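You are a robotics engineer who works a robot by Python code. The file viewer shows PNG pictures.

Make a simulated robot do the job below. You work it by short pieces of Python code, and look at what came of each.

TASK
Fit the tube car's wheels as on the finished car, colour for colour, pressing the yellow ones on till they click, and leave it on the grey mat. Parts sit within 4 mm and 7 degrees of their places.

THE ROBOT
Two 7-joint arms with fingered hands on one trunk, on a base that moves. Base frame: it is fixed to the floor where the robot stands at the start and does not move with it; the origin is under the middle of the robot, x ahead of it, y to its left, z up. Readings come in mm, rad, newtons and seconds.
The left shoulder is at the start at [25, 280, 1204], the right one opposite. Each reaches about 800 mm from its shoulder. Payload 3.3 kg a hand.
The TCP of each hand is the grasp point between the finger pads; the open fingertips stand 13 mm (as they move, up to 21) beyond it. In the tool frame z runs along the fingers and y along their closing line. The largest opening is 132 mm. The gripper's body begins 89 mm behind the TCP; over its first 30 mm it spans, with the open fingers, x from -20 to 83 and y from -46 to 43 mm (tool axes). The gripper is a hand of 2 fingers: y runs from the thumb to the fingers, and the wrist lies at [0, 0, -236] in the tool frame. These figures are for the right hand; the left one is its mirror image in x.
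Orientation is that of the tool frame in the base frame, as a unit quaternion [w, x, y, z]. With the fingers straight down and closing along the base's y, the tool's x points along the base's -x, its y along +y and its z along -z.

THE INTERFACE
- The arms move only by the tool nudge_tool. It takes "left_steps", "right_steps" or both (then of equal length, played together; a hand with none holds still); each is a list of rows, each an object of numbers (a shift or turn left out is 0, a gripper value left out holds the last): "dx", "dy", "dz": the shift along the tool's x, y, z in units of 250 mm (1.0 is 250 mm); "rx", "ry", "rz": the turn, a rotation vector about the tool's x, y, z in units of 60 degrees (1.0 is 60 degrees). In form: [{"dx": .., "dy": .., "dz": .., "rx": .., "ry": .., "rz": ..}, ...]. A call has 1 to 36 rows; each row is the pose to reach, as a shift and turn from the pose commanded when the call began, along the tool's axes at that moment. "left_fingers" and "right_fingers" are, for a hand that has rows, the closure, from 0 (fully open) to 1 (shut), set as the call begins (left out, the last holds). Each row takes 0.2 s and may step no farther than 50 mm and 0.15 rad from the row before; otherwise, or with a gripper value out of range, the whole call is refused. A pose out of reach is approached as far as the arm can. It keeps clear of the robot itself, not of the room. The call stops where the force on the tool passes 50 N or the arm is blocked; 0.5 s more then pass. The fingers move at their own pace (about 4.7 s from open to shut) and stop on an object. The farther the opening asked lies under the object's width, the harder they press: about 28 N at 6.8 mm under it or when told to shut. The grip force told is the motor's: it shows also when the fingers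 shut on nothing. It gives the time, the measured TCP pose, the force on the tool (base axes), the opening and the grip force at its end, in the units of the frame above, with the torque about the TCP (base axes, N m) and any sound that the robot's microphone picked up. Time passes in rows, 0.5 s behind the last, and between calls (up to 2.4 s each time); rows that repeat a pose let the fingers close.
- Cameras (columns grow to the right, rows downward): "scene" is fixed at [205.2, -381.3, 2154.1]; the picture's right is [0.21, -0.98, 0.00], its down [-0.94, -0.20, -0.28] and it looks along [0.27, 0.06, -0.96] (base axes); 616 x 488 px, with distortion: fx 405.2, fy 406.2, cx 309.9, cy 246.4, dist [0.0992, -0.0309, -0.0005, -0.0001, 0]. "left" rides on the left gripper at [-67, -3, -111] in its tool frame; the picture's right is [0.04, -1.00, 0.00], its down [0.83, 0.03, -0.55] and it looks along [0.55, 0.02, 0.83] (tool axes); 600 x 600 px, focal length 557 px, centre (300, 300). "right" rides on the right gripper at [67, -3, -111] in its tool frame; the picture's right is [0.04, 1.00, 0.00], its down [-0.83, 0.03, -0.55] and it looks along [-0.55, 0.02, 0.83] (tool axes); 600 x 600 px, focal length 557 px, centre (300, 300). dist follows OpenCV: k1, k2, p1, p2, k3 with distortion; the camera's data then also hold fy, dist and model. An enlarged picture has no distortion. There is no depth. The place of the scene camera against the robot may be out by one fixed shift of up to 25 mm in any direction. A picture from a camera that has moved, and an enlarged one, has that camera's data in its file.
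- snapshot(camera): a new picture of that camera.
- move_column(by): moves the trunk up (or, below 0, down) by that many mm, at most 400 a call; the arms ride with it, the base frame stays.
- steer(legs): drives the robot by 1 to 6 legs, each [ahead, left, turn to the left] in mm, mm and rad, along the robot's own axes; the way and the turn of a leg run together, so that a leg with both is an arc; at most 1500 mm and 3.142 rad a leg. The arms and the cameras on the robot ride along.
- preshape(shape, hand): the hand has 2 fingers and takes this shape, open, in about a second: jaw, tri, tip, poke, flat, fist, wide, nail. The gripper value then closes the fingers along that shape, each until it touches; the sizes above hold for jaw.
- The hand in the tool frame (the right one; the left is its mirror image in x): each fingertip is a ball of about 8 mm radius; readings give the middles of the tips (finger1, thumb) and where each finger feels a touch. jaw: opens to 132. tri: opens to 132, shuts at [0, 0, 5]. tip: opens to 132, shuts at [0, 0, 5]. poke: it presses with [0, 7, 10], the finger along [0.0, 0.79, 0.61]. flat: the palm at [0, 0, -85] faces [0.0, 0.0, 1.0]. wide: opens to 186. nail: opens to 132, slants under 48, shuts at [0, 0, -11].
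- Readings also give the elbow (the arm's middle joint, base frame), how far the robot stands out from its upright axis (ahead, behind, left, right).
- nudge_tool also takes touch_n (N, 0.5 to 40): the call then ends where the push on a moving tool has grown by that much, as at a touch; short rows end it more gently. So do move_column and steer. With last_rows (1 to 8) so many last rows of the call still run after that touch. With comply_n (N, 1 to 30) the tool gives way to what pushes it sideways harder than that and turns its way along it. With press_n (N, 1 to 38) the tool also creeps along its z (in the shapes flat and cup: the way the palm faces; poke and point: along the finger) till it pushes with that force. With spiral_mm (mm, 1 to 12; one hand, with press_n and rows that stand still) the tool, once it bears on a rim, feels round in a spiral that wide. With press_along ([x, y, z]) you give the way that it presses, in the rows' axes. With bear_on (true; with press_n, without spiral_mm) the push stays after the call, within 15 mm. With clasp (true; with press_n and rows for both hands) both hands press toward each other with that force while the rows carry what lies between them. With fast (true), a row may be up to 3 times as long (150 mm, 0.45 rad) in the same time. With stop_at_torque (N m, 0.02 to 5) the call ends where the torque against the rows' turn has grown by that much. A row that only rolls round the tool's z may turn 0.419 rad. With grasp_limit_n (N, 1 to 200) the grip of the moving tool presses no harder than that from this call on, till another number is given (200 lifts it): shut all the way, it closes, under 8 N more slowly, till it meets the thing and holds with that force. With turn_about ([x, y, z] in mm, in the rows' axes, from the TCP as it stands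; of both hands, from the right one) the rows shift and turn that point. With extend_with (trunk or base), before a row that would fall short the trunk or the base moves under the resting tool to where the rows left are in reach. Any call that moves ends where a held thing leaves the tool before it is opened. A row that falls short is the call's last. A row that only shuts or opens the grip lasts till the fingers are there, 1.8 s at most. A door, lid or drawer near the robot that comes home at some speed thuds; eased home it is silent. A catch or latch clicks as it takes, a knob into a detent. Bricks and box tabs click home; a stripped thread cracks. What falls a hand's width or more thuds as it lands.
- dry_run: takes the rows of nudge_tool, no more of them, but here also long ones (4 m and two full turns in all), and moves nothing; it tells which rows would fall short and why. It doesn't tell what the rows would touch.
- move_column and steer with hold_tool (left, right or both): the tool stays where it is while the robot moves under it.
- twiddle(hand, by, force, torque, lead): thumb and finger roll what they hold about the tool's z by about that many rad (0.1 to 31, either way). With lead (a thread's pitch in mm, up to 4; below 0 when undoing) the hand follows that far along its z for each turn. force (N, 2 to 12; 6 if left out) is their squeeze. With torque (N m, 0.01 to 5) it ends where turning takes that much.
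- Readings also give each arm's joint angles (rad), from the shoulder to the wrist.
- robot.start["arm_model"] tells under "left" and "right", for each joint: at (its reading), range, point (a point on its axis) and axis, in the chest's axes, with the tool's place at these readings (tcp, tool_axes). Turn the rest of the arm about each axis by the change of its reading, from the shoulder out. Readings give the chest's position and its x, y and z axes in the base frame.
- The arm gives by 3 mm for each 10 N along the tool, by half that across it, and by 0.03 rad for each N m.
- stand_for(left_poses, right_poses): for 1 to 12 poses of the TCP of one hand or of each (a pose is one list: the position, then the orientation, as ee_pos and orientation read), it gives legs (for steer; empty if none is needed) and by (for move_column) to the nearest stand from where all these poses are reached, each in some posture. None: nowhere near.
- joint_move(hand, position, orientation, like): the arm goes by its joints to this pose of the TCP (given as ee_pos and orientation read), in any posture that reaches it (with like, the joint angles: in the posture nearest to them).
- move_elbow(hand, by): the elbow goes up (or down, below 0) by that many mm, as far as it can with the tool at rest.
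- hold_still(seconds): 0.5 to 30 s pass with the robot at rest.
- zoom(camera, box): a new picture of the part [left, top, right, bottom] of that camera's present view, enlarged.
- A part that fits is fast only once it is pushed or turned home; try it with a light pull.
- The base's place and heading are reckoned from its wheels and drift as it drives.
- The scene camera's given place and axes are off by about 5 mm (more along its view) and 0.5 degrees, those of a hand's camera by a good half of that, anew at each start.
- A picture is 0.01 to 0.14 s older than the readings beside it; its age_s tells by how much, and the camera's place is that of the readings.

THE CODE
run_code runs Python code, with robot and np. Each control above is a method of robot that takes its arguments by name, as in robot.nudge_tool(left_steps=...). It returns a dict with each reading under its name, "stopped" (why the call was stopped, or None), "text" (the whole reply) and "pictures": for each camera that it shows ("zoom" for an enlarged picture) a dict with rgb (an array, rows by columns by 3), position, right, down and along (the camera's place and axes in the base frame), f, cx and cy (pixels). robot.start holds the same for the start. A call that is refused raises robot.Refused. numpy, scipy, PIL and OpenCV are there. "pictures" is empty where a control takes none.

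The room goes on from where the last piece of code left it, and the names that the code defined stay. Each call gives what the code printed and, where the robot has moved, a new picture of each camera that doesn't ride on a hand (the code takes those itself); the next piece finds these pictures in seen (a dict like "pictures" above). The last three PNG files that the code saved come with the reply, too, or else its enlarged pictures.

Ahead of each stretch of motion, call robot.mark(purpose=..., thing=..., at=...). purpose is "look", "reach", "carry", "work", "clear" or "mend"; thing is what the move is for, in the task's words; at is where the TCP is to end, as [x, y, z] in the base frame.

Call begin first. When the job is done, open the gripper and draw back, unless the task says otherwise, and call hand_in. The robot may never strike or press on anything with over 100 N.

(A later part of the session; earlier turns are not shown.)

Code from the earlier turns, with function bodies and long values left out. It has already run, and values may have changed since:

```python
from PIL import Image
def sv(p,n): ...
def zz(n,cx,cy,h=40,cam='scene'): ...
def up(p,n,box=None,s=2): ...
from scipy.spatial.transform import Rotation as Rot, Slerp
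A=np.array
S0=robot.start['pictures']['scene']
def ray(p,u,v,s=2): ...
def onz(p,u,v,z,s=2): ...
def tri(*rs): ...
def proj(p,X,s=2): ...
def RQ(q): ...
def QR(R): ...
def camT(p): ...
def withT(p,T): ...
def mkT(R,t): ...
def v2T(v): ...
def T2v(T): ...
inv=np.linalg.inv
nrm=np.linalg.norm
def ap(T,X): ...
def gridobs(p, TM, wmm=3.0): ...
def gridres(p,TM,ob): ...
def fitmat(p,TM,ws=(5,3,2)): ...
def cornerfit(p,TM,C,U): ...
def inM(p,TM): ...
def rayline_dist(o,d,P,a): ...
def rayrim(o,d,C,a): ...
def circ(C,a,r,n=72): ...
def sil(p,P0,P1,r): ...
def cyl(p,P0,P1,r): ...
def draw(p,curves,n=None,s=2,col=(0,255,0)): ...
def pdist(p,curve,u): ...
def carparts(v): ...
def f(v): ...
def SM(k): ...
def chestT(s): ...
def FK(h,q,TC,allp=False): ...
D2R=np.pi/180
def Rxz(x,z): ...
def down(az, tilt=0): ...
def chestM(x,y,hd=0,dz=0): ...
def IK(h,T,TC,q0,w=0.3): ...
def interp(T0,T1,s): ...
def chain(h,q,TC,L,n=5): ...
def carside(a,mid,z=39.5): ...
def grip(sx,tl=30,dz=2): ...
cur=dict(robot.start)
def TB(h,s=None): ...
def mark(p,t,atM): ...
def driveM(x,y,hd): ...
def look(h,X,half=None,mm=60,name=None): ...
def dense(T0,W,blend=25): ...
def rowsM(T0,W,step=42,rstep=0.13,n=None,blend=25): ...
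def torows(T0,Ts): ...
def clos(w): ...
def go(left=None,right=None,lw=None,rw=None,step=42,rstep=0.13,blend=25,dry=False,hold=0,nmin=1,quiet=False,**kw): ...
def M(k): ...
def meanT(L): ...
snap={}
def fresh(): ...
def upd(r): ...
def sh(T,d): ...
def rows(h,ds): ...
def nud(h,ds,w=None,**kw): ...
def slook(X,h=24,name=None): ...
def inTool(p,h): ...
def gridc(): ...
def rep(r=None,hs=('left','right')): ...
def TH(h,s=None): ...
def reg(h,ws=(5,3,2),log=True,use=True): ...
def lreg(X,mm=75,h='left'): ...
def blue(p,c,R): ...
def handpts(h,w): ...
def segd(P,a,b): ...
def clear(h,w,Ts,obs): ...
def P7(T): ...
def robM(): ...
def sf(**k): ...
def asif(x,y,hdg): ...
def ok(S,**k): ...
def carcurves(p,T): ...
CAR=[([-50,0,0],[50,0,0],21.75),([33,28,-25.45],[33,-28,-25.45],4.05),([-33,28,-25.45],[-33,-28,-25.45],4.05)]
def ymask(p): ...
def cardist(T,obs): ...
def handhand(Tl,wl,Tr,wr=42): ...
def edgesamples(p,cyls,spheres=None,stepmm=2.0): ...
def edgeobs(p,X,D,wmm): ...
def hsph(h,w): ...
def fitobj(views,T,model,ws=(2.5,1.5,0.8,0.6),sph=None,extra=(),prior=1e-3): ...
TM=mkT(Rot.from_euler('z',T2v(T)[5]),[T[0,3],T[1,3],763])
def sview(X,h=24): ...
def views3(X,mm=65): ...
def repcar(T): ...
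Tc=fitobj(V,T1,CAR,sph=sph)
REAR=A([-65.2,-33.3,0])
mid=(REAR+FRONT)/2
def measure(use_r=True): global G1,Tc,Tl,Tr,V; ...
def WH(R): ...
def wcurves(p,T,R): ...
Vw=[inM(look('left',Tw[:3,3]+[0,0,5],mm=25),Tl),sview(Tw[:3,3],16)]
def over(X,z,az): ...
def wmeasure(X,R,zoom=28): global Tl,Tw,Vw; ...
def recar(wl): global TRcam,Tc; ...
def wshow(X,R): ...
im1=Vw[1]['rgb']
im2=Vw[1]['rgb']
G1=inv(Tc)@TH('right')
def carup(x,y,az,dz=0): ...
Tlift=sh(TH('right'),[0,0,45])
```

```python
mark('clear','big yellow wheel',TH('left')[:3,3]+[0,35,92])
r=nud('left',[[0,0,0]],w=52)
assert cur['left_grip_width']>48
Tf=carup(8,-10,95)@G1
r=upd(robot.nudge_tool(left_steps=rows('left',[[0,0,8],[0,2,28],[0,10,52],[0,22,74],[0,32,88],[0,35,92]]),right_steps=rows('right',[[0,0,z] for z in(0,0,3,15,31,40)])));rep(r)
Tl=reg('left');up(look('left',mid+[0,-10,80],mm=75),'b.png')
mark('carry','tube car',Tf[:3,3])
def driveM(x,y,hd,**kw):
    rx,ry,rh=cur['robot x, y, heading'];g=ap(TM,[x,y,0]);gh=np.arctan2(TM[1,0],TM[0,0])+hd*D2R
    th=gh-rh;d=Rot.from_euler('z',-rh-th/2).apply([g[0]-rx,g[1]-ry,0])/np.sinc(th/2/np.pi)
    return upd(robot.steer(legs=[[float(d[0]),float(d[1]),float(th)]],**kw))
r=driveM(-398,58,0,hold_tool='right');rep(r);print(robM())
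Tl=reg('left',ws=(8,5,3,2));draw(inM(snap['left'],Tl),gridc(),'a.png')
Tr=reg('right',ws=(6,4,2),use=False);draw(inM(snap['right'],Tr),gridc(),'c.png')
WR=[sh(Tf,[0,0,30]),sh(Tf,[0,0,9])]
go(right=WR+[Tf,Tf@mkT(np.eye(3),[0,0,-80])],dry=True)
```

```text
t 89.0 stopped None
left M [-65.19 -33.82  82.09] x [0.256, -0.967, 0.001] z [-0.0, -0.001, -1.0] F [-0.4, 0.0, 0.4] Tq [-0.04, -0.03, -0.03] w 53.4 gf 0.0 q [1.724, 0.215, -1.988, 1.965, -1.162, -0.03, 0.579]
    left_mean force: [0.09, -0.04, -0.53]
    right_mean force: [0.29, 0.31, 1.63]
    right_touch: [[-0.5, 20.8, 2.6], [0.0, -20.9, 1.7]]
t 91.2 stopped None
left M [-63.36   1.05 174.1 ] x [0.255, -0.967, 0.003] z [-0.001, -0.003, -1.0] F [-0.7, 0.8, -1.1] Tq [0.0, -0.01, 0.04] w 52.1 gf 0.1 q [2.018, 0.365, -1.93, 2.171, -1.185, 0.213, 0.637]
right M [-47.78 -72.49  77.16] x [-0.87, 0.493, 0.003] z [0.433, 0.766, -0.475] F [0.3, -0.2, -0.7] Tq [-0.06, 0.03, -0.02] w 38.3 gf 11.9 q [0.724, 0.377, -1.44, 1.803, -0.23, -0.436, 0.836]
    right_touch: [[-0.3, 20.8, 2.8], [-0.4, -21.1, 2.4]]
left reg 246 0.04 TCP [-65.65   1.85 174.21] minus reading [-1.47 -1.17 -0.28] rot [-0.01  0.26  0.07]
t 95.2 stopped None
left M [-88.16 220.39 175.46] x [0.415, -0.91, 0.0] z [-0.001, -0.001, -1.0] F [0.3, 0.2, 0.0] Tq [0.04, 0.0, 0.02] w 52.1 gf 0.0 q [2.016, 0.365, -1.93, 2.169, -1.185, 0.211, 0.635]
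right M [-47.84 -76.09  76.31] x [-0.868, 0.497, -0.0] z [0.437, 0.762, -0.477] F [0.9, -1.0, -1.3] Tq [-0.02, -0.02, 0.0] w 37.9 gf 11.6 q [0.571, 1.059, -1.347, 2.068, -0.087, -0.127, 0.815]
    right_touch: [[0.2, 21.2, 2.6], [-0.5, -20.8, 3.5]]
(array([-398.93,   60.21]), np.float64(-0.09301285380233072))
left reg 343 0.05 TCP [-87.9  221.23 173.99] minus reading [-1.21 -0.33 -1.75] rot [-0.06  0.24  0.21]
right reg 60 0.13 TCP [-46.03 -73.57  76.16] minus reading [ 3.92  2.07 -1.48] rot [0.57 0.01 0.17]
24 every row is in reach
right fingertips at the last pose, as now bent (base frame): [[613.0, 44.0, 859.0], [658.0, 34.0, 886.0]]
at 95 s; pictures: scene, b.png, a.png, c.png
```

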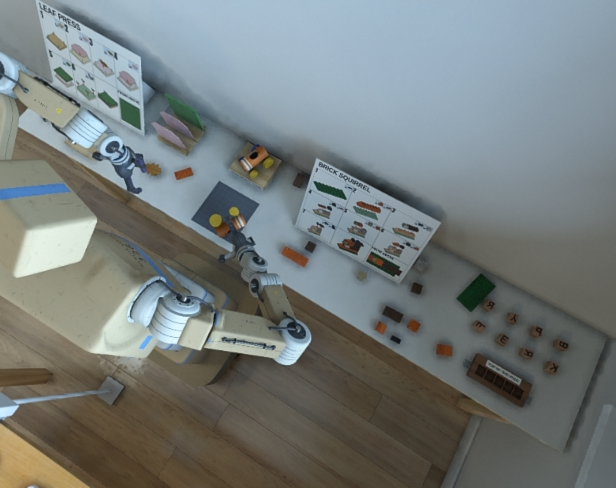

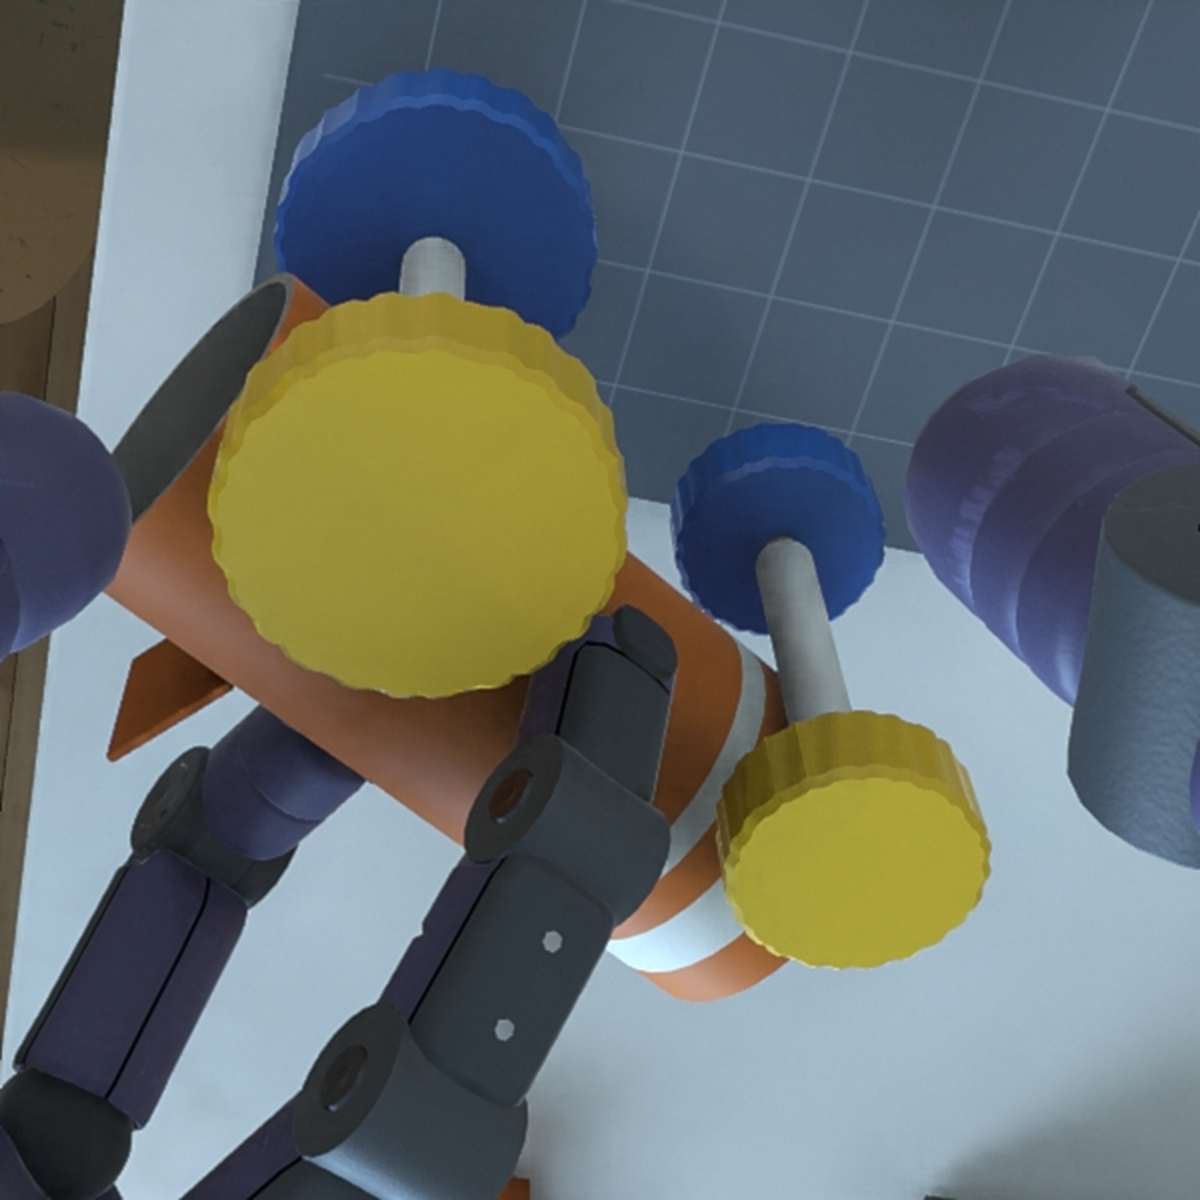

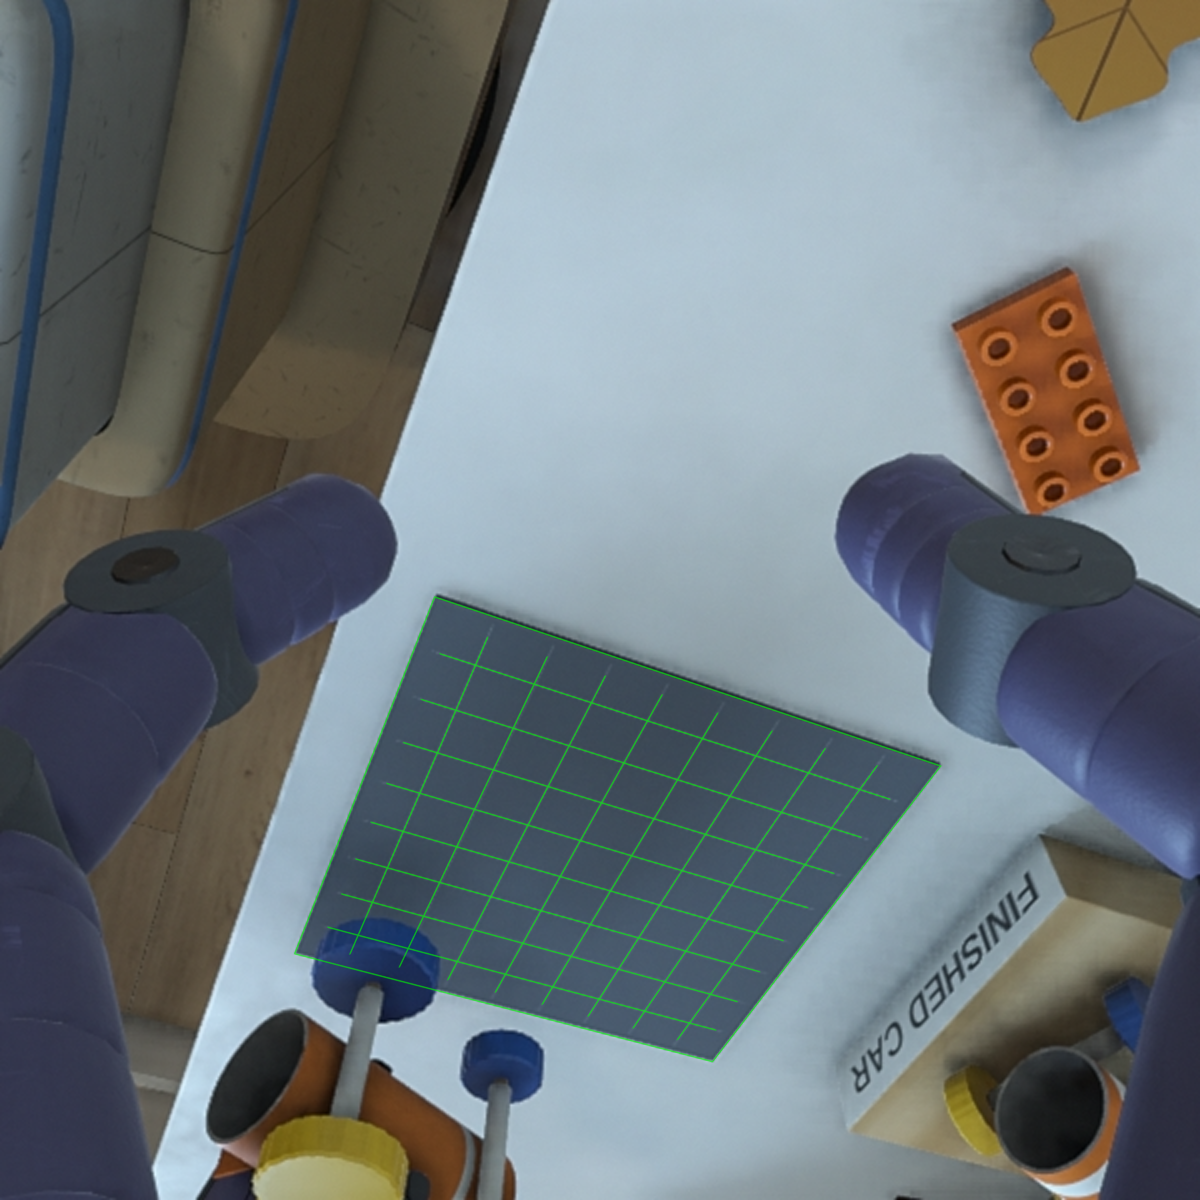

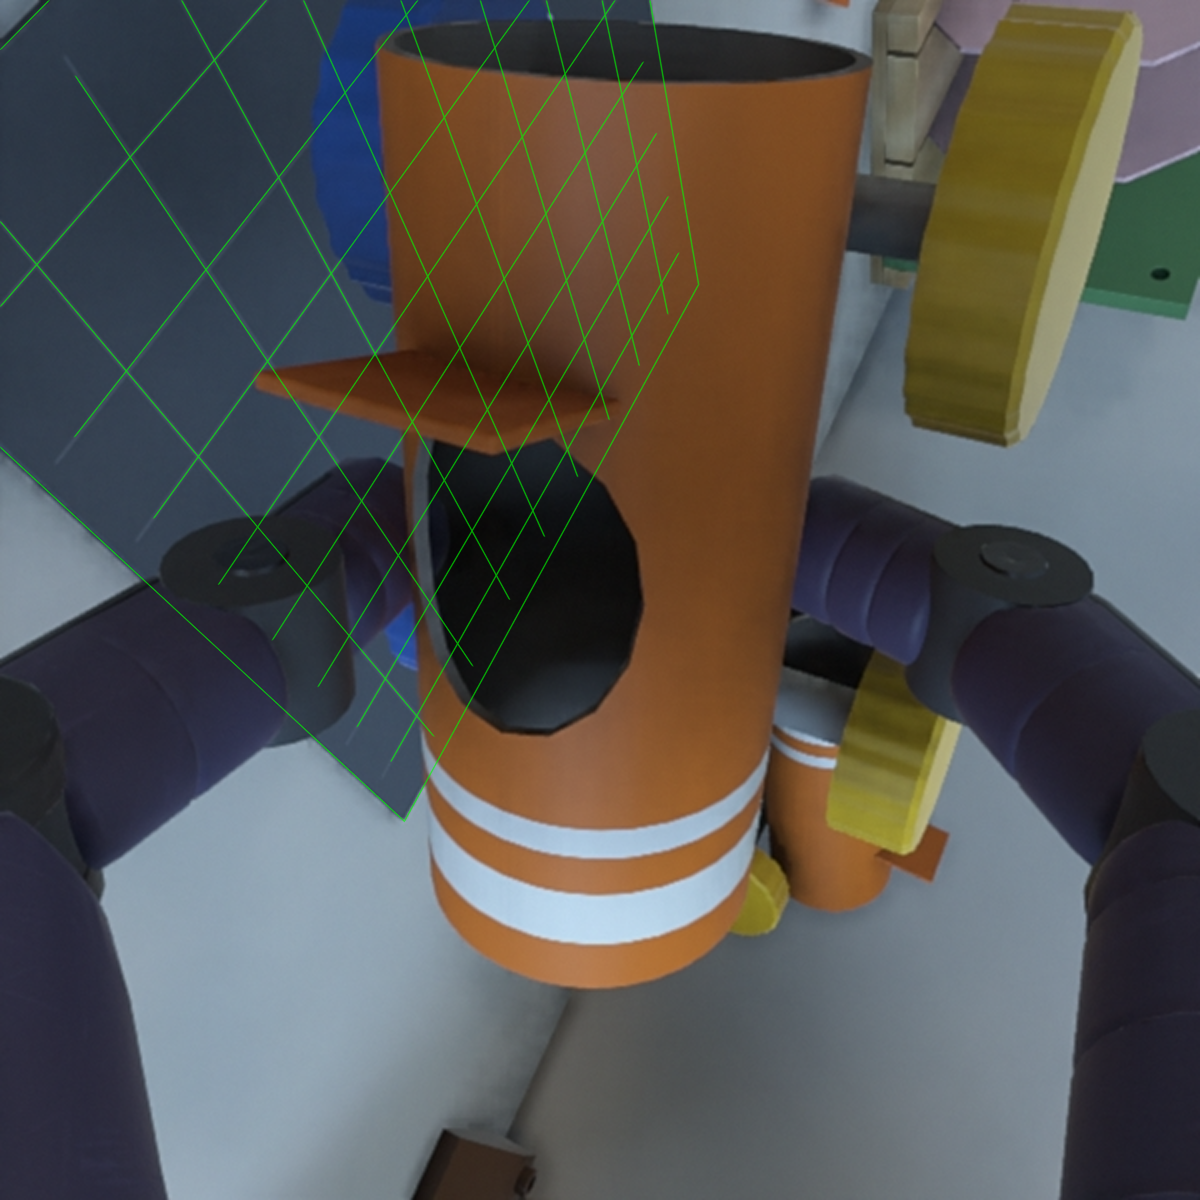

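```python
Tr=reg('right')
rim=np.concatenate([circ([x,y,-25.45],[0,1,0],R,24) for x,R in((33,15),(-33,21)) for y in(-41,41)])
Tup=sh(Tf,[0,0,32])
WR=[sh(interp(TH('right'),Tup,0.45),[0,0,18]),Tup,sh(Tf,[0,0,7])]
TT=rowsM(TH('right'),WR);lo=A([ap(T@inv(G1),rim)[:,2].min() for T in TT]);hh=A([handhand(TH('left'),52,T) for T in TT]);print(lo.round(),hh.round())
assert lo[:-2].min()>12 and hh.min()>30
go(right=WR)
Tl=reg('left');Tr=reg('right')
Tc=TH('right')@inv(G1)
WHL=[([x,s*29.2,-25.45],[x,s*39.9,-25.45],R-0.3) for x,R in((33,15),(-33,21)) for s in(1,-1)]
V=[inM(look('left',Tc[:3,3],mm=75),Tl),inM(snap['right'],Tr)]
Tc=fitobj(V,Tc,CAR,sph=np.r_[hsph('left',52),hsph('right',40)],extra=[(ap(Tc,a),ap(Tc,b),r) for a,b,r in WHL])
def allcurves(p,T): return sum([cyl(p,ap(T,a),ap(T,b),r) for a,b,r in CAR+WHL],[])
print([round(float(ap(Tc,circ(b,[0,1,0],r+0.3))[:,2].min()),1) for a,b,r in WHL])
for p,n in zip(V,'ab'):draw(p,allcurves(p,Tc),n+'.png')
```

```text
right reg 60 0.13 TCP [-46.03 -73.57  76.16] minus reading [ 3.92  2.07 -1.48] rot [0.57 0.01 0.17]
[36. 33. 29. 26. 24. 22. 21. 20. 21. 21. 19. 18. 18. 18. 18. 20. 22. 24. 27. 30. 23.  7.] [265. 260. 253. 246. 241. 235. 230. 225. 220. 215. 212. 209. 207. 206. 200. 185. 170. 156. 143. 132. 127. 130.]
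rows 22
t 100.1 stopped None
right M [ 8.77 -2.75 49.01] x [0.09, -0.991, 0.096] z [0.487, -0.04, -0.872] F [0.8, 0.1, -0.6] Tq [0.01, 0.02, -0.01] w 38.1 gf 12.1 q [1.606, -0.166, -2.105, 1.693, -1.23, -0.531, 0.208]
    right_touch: [[0.3, 21.2, 2.4], [-0.3, -21.0, 2.1]]
left reg 153 0.07 TCP [-87.86 222.82 173.97] minus reading [-1.44  0.74 -0.32] rot [-0.05  0.14  0.22]
right reg 53 0.17 TCP [ 9.79 -3.98 50.94] minus reading [4.93 0.84 0.46] rot [-0.63  0.33 -0.01]
fit [(134, 0.19), (175, 0.11)]
[8.3, 10.9, 8.7, 11.2]
at 100 s; pictures: scene, a.png, b.png
```

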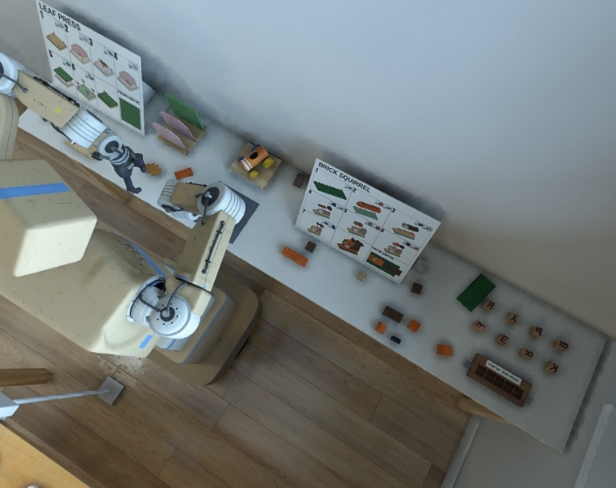

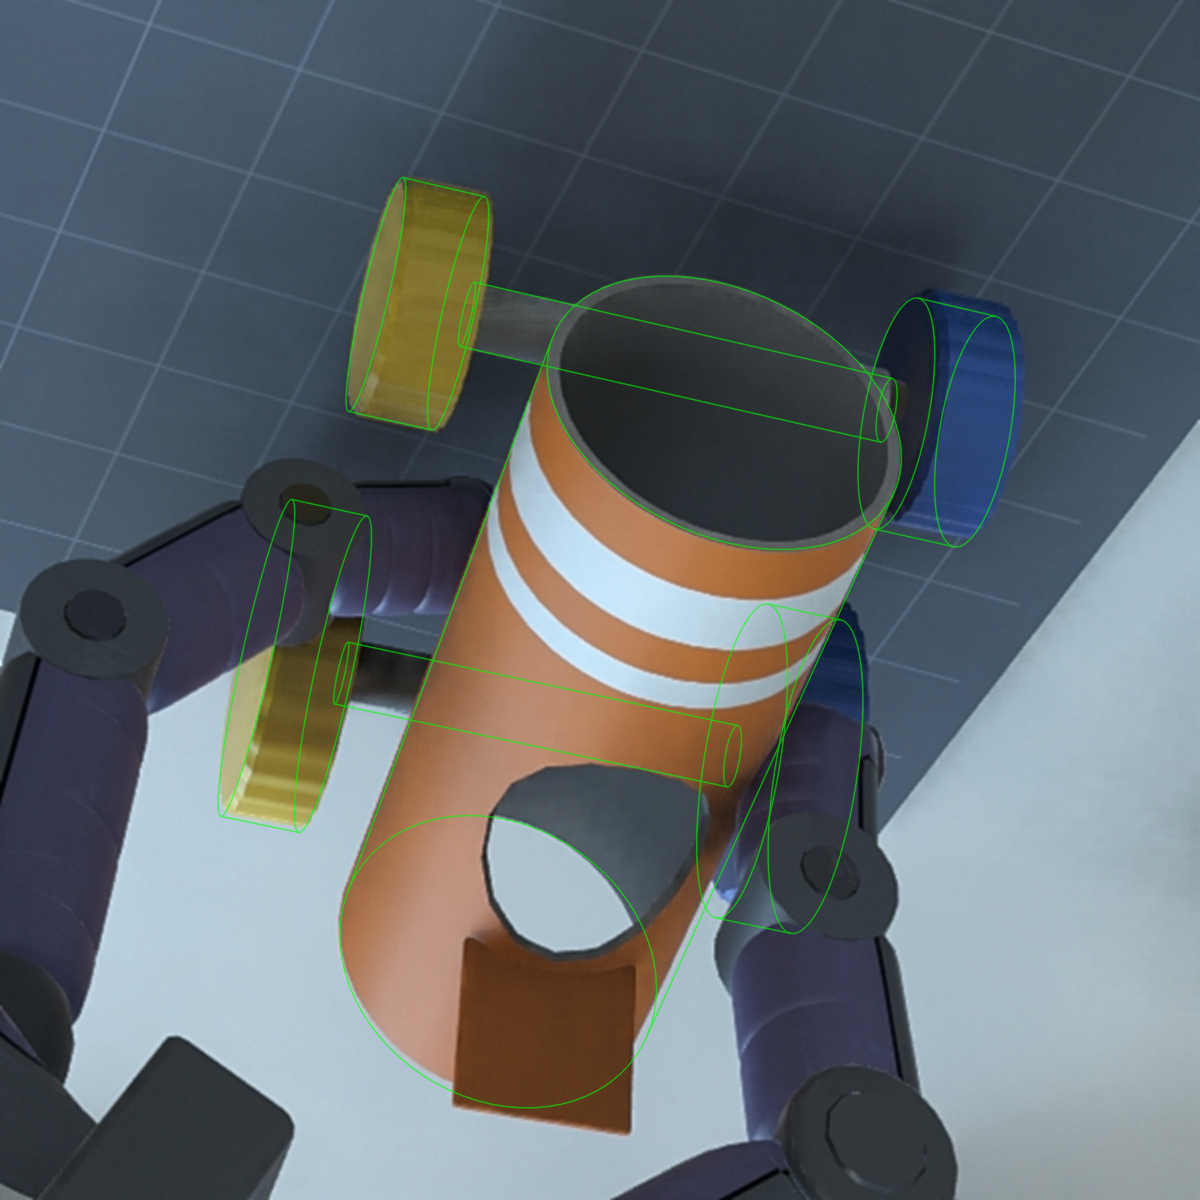

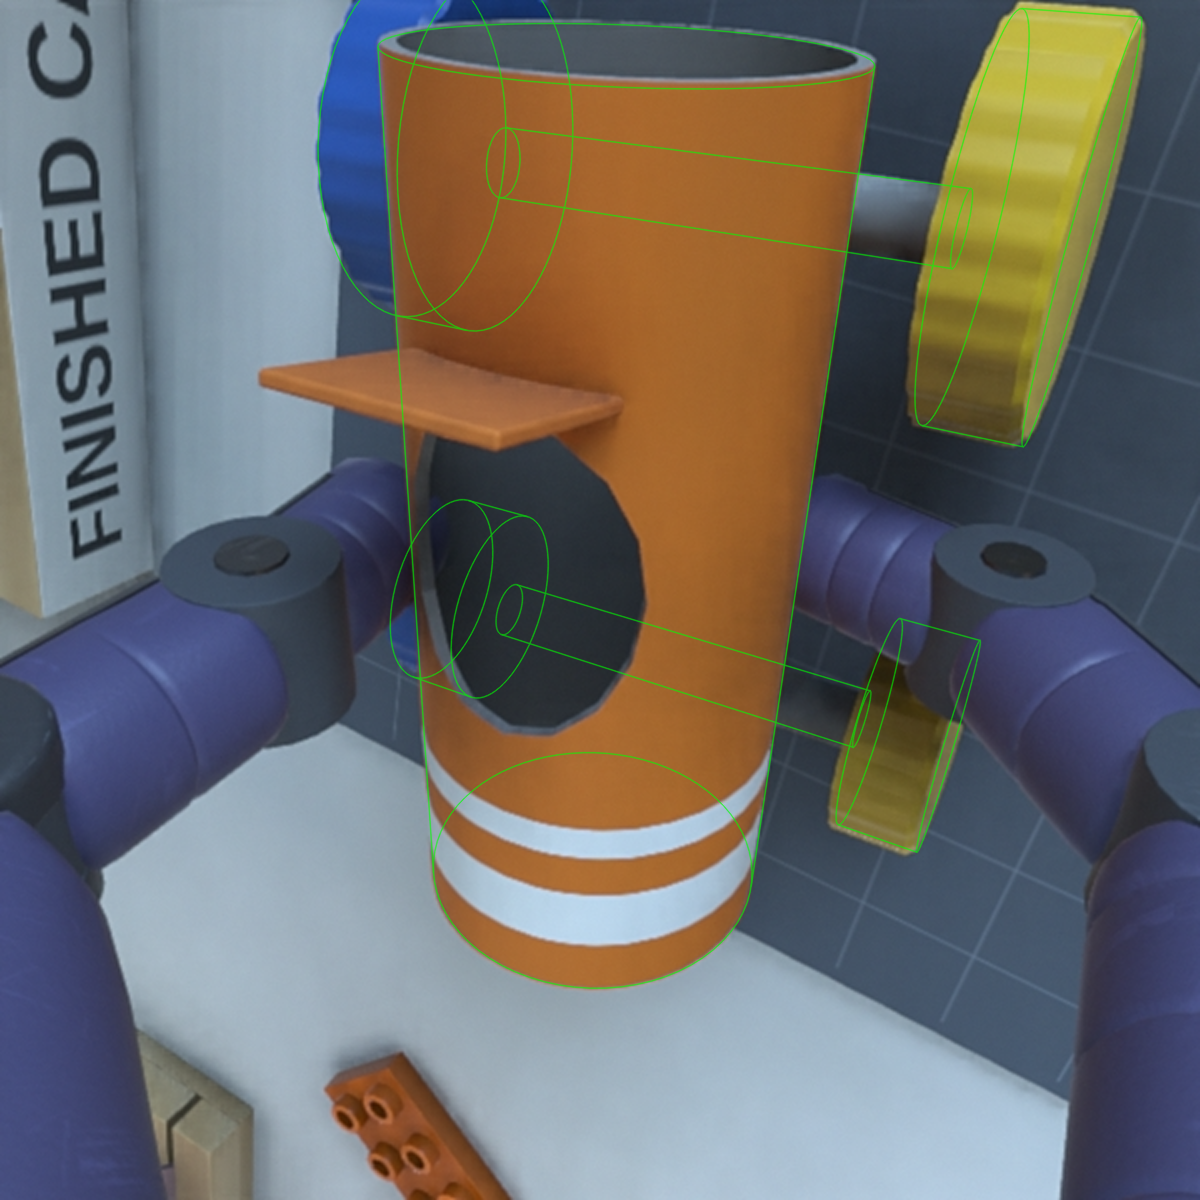

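```python
r=nud('right',[[0,0,-z] for z in (3,5.5,7,8,8.8,9.6,10.4,11.2,12)],touch_n=1.5)
Tr=reg('right');print((TH('right')@inv(G1))[:3,3])
assert r['stopped'] or r['right_contact_force'][2]>0.8
mark('clear','tube car',(Tf@mkT(np.eye(3),[0,0,-80]))[:3,3])
r=nud('right',[[0,0,0]],w=60)
up(look('left',Tc[:3,3],mm=75),'a.png');up(snap['right'],'b.png')
T0=TH('right');T1=T0@mkT(np.eye(3),[0,0,-70])
WR=[sh(T1,[0,0,0]),sh(T1,[0,-15,45]),sh(T1,[-20,-190,100])]
Tc=carup(9,-10,95)
obs=[(ap(Tc,a),ap(Tc,b),r) for a,b,r in CAR]+[(ap(Tc,[-22,y,20]),ap(Tc,[-29,y,39]),2) for y in(-11,0,11)]
print(clear('right',60,rowsM(T0,WR),obs));go(right=WR,dry=True)
```

```text
t 102.2 stopped stopped in row 7 (right hand): the force on the tool changed by as much as was asked; the commanded pose now lies on the row's line, as far along as the tool got
right M [12.63 -4.6  42.12] x [0.089, -0.992, 0.095] z [0.486, -0.04, -0.873] F [-0.6, -0.7, -0.4] Tq [0.01, 0.01, 0.01] w 38.1 gf 12.2 q [1.583, -0.169, -2.121, 1.669, -1.211, -0.545, 0.19]
    right_touch: [[0.0, 20.2, 3.3], [-0.3, -21.2, 1.5]]
right reg 49 0.17 TCP [ 9.83 -3.88 41.11] minus reading [ 2.13  1.56 -0.55] rot [-0.33  0.18 -0.01]
[ 7.97 -6.73 42.67]
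t 103.3 stopped None
right M [ 8.42 -3.93 39.95] x [0.089, -0.991, 0.096] z [0.488, -0.041, -0.872] F [-0.1, 0.1, 0.2] Tq [-0.03, 0.01, 0.0] w 59.9 gf 0.1 q [1.581, -0.168, -2.121, 1.67, -1.213, -0.546, 0.192]
    left_mean force: [0.18, 0.13, -0.2]
    right_mean force: [-0.18, 0.01, 0.15]
[  7.  25.  47.  62.  82. 112. 141. 167. 180.]
9 right hand would fall short: row 8, 9 (row 8: joint 4 at its end (1 is at the shoulder); short by 19.0 mm and 0.0 rad; the last pose is in reach with the trunk moved by 50.0 mm; with extend_with the robot looks for a place from which the rows are in reach)
right fingertips at the last pose, as now bent (base frame): [[520.0, -129.0, 943.0], [585.0, -144.0, 979.0]]
at 103 s; pictures: scene, a.png, b.png
```

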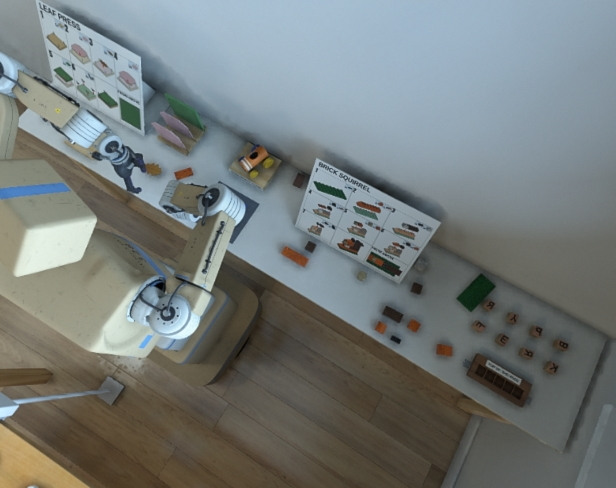

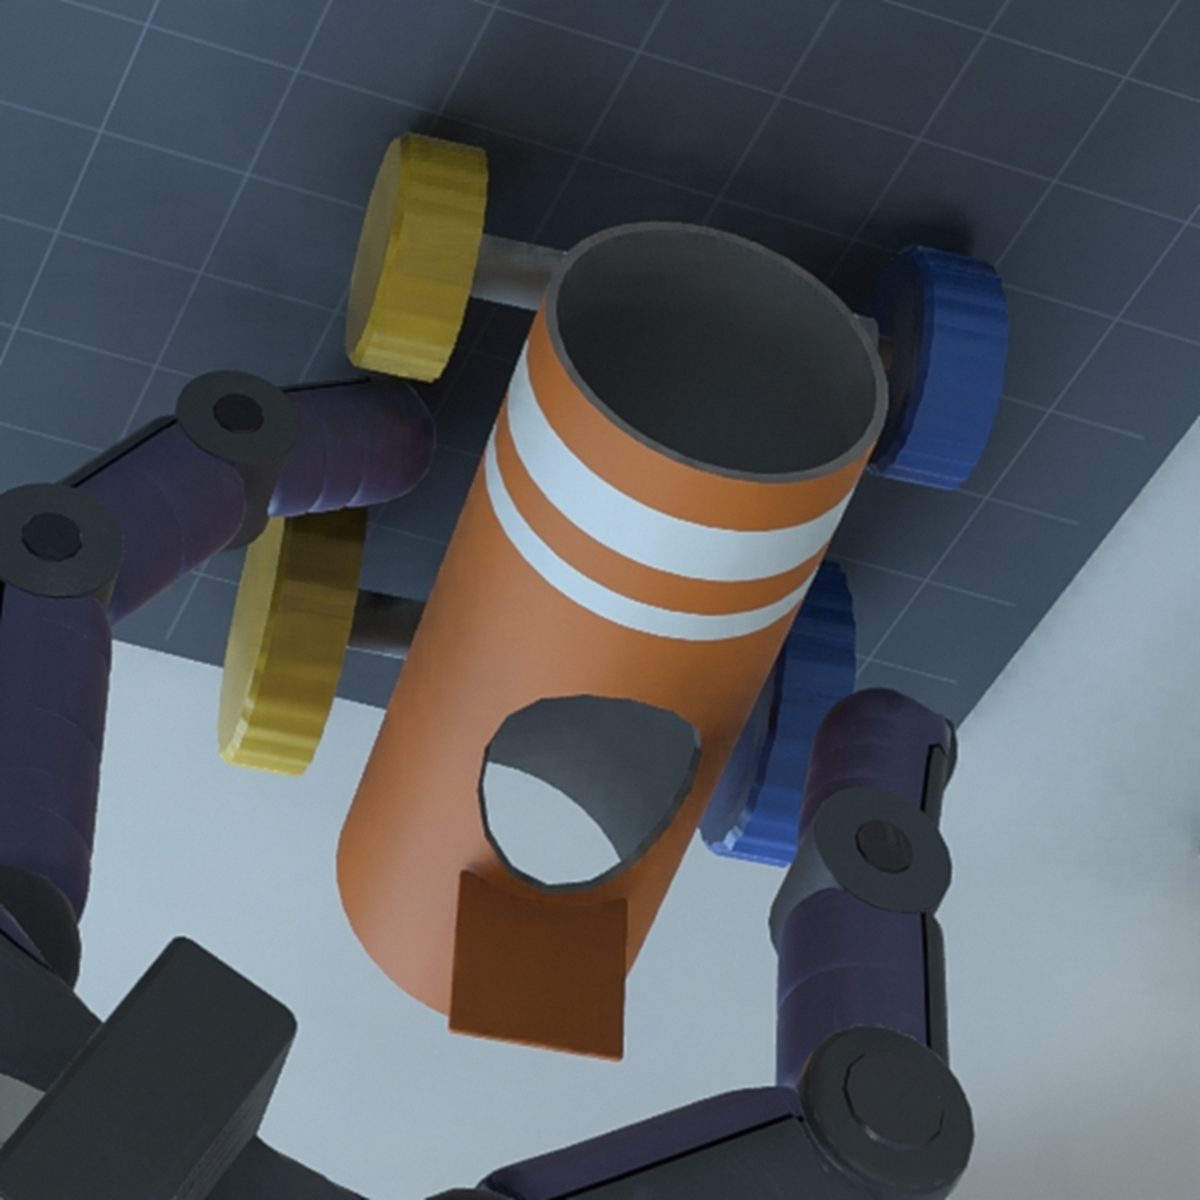

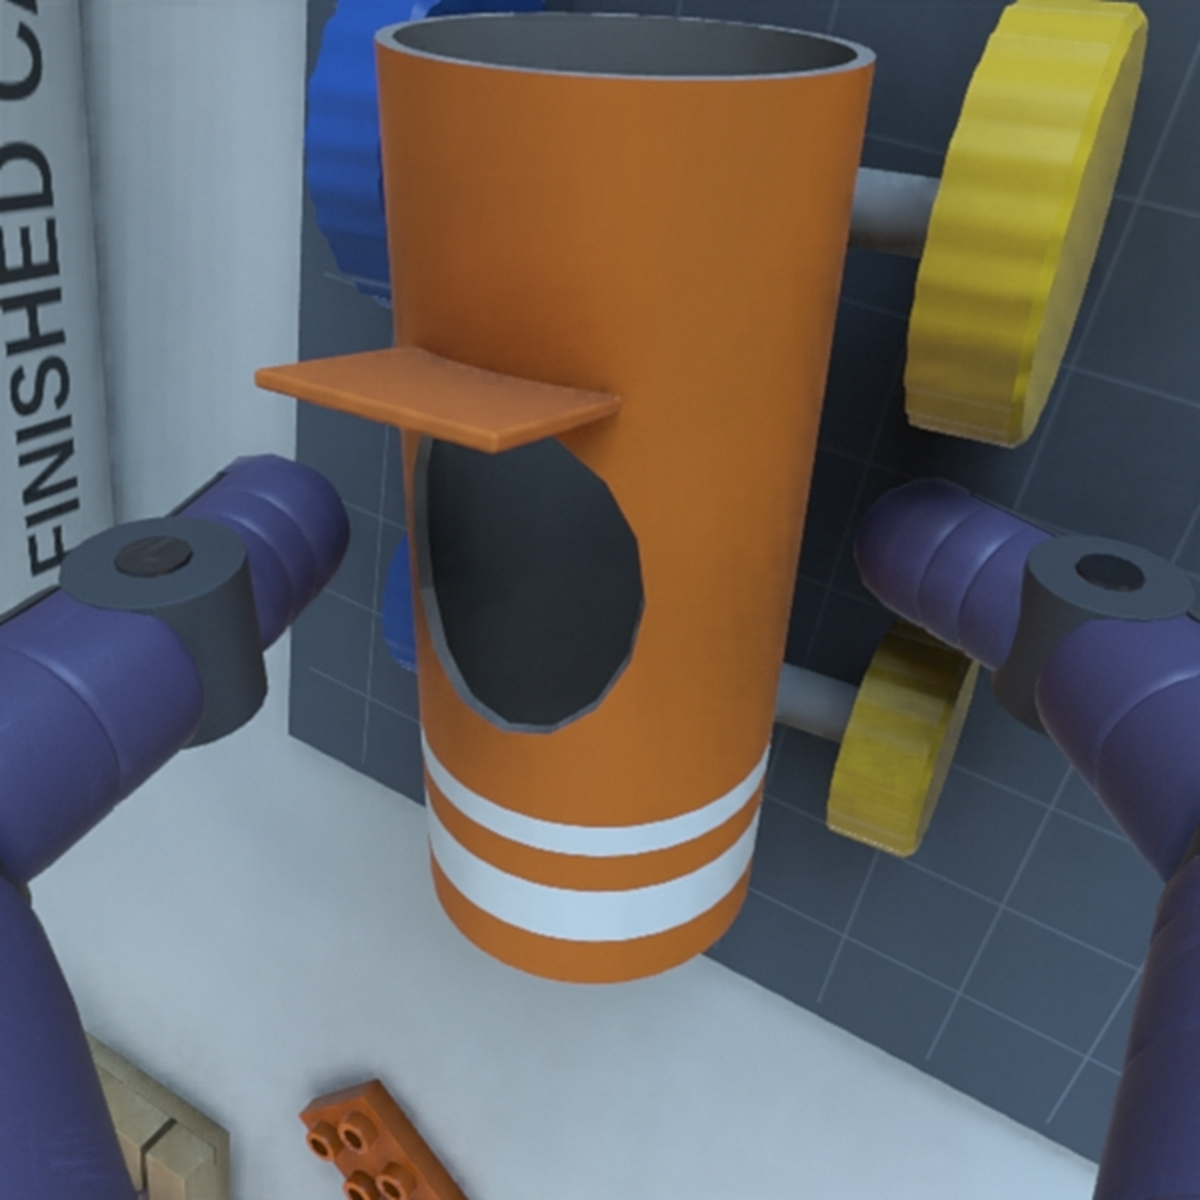

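```python
WR=[T1,sh(T1,[5,-25,40]),sh(T1,[20,-150,75])]
print(clear('right',60,rowsM(T0,WR,step=34),obs))
t=robot.dry_run(right_steps=torows(T0,rowsM(T0,WR,step=34)))['text'];print(t);assert 'every row' in t
mark('clear','tube car',WR[-1][:3,3])
go(right=WR,step=34,rw=90)
Tl=reg('left')
V=[inM(look('left',Tc[:3,3],mm=75),Tl),sview(Tc[:3,3]+[0,0,-10],22)]
Tc=fitobj(V,Tc,CAR,ws=(4,2.5,1.5,0.8),extra=[(ap(Tc,a),ap(Tc,b),r) for a,b,r in WHL]);print(Tc[:3,3])
for i,w in enumerate(WHL):
    c=(A(w[0])+A(w[1]))/2;m=[(A(w[0])-c,A(w[1])-c,w[2])]
    Tw_=fitobj(V,Tc@mkT(np.eye(3),c),m,ws=(2,1.2,0.8),extra=[(ap(Tc,a),ap(Tc,b),r) for a,b,r in CAR+WHL[:i]+WHL[i+1:]],prior=0.1)
    D=inv(Tc)@Tw_;print(c,D[:3,3]-c,round(np.degrees(np.arccos(min(1,D[1,1]))),1))
up(V[0],'a.png');up(slook(A([80,-5,30]),48),'b.png')
S1=robot.snapshot(camera='scene')['pictures']['scene']
Image.fromarray(np.concatenate([S0['rgb'],S1['rgb']],1).astype('uint8')).save('c.png')
```

```text
[  6.  18.  36.  48.  56.  75.  95. 113. 123.]
every row is in reach
right fingertips at the last pose, as now bent (base frame): [[571.0, -106.0, 918.0], [636.0, -120.0, 954.0]]
rows 9
t 105.5 stopped None
right M [  -7.06 -151.61  177.1 ] x [0.092, -0.991, 0.093] z [0.487, -0.037, -0.873] F [-0.1, 0.3, -0.1] Tq [-0.01, -0.02, -0.01] w 84.4 gf 0.0 q [2.084, 0.344, -2.131, 2.358, -1.199, -0.394, 0.248]
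left reg 148 0.08 TCP [-87.77 221.8  174.16] minus reading [-1.22  0.7  -0.54] rot [0.06 0.25 0.26]
fit [(167, 0.03), (64, 0.48)]
[ 8.14 -8.07 42.72]
fit [(56, 0.06), (11, 0.39)]
[ 33.    34.55 -25.45] [ 0.14 -0.67  1.17] 0.9
fit [(36, 0.09), (33, 0.05)]
[ 33.   -34.55 -25.45] [-0.16 -1.87  0.66] 0.3
fit [(75, 0.07), (23, 0.39)]
[-33.    34.55 -25.45] [-1.24 -1.   -0.46] 0.4
fit [(38, 0.1), (33, 0.11)]
[-33.   -34.55 -25.45] [-0.33 -1.92  0.36] 0.3
at 106 s; pictures: scene, a.png, b.png, c.png
```

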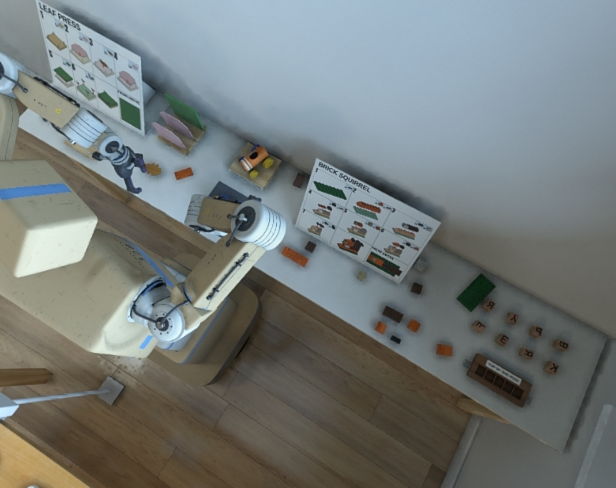

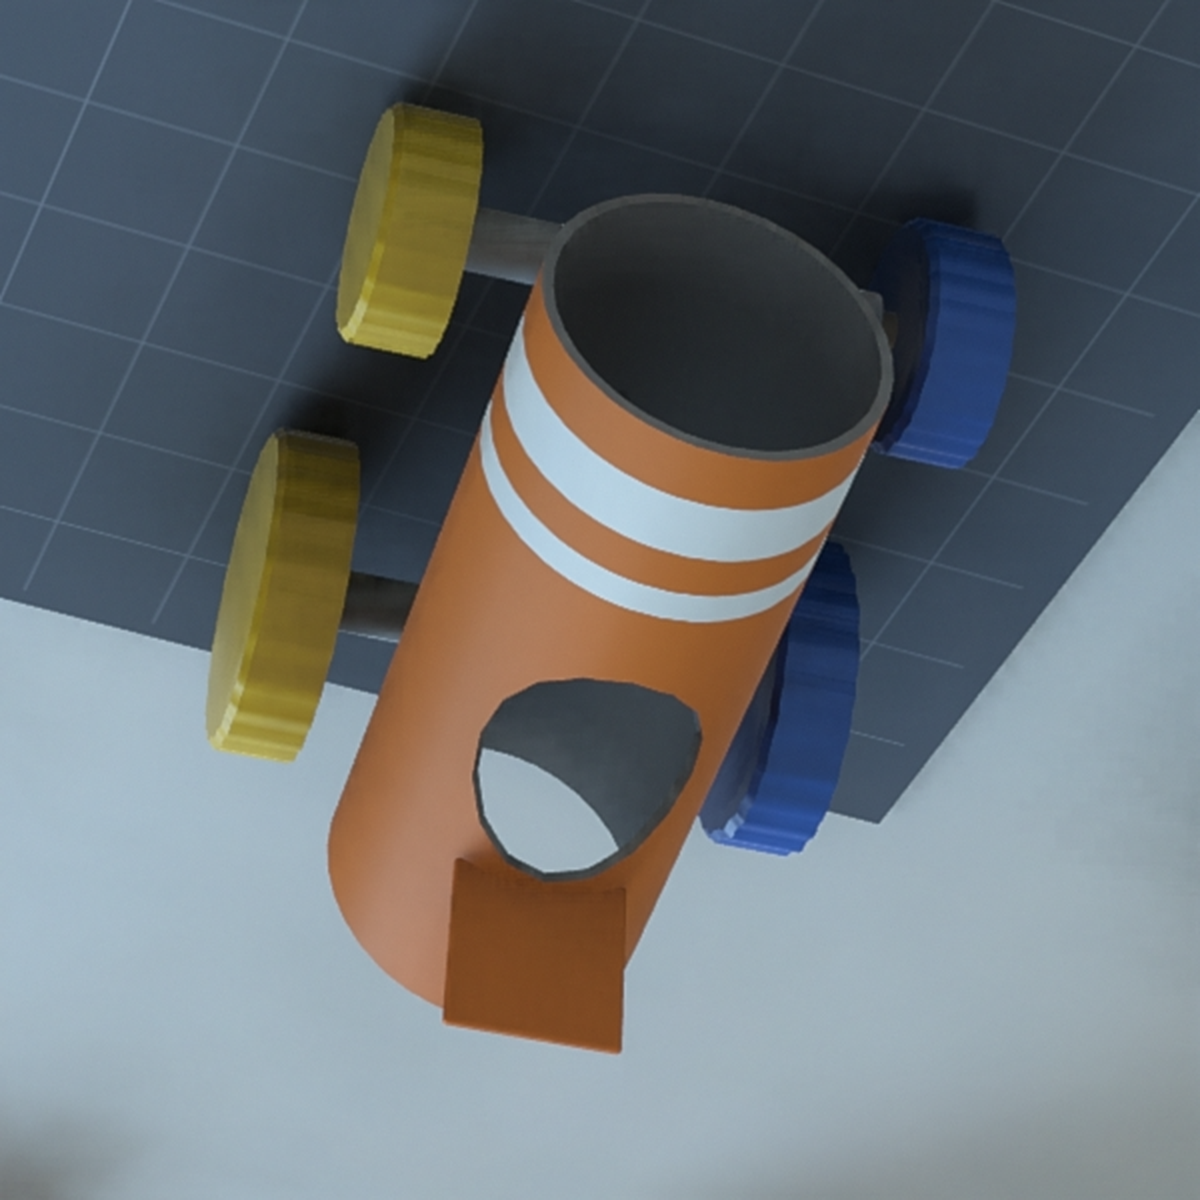

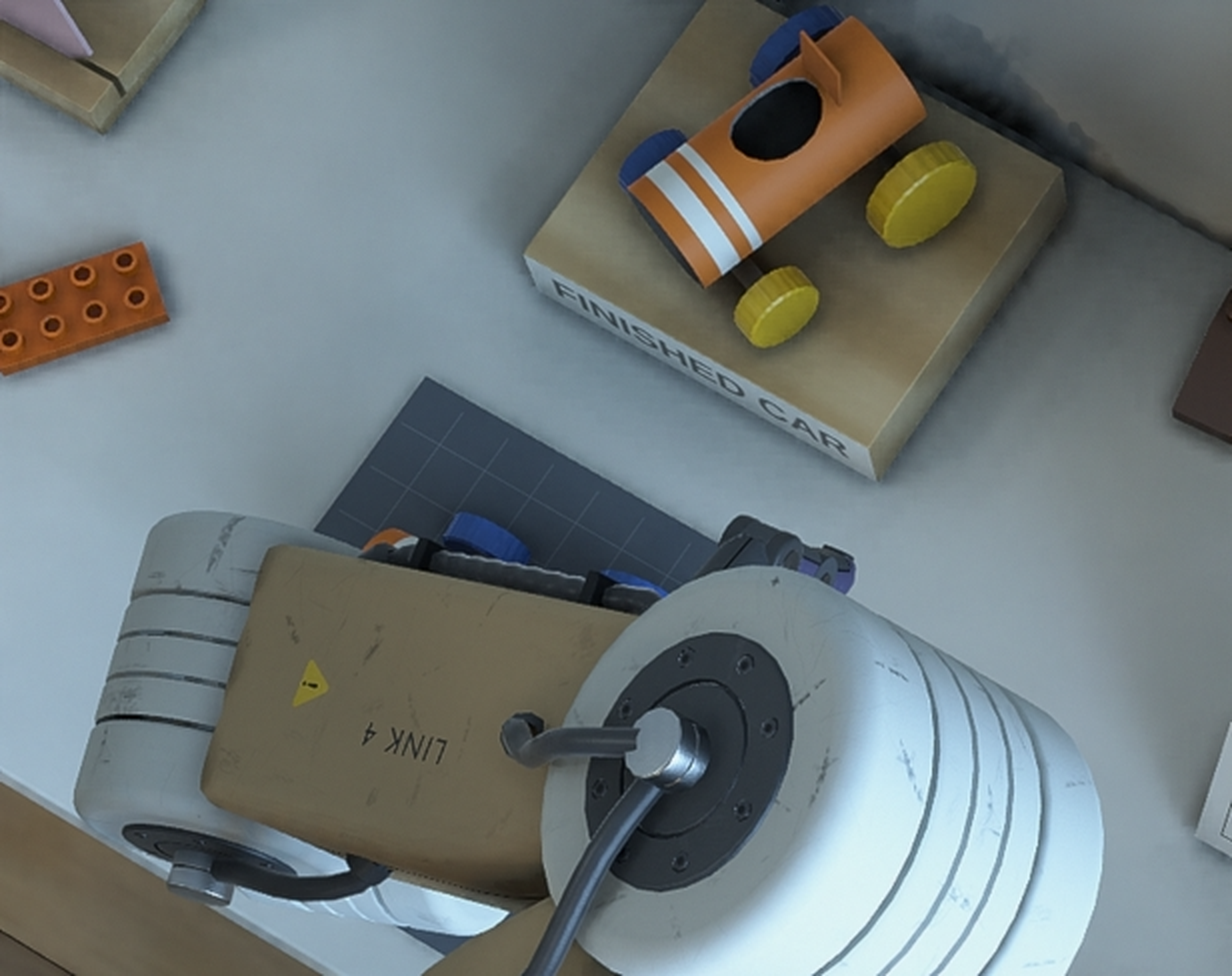

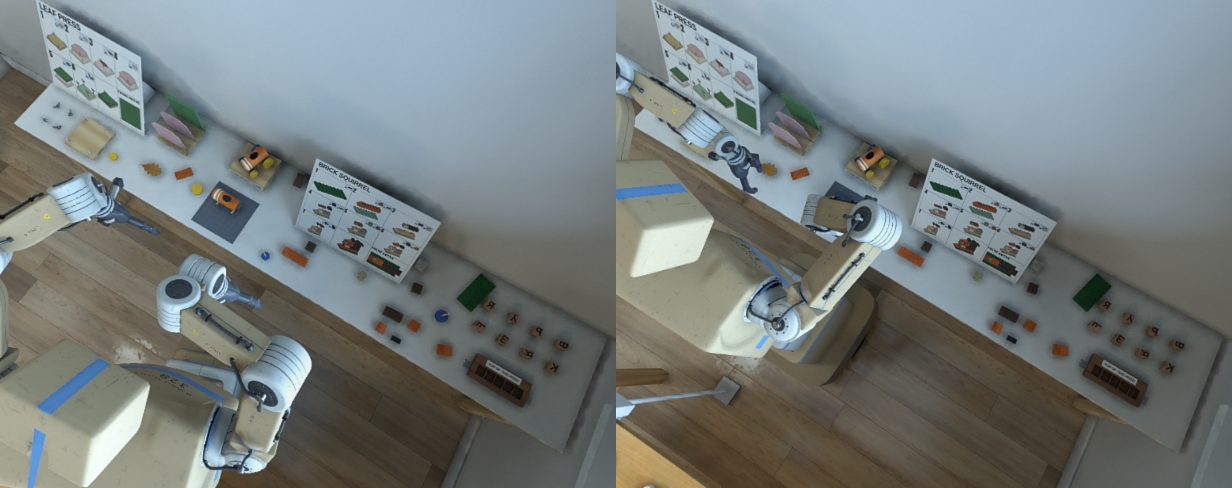

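Request:
hand_in()

```text
Handed in.
```

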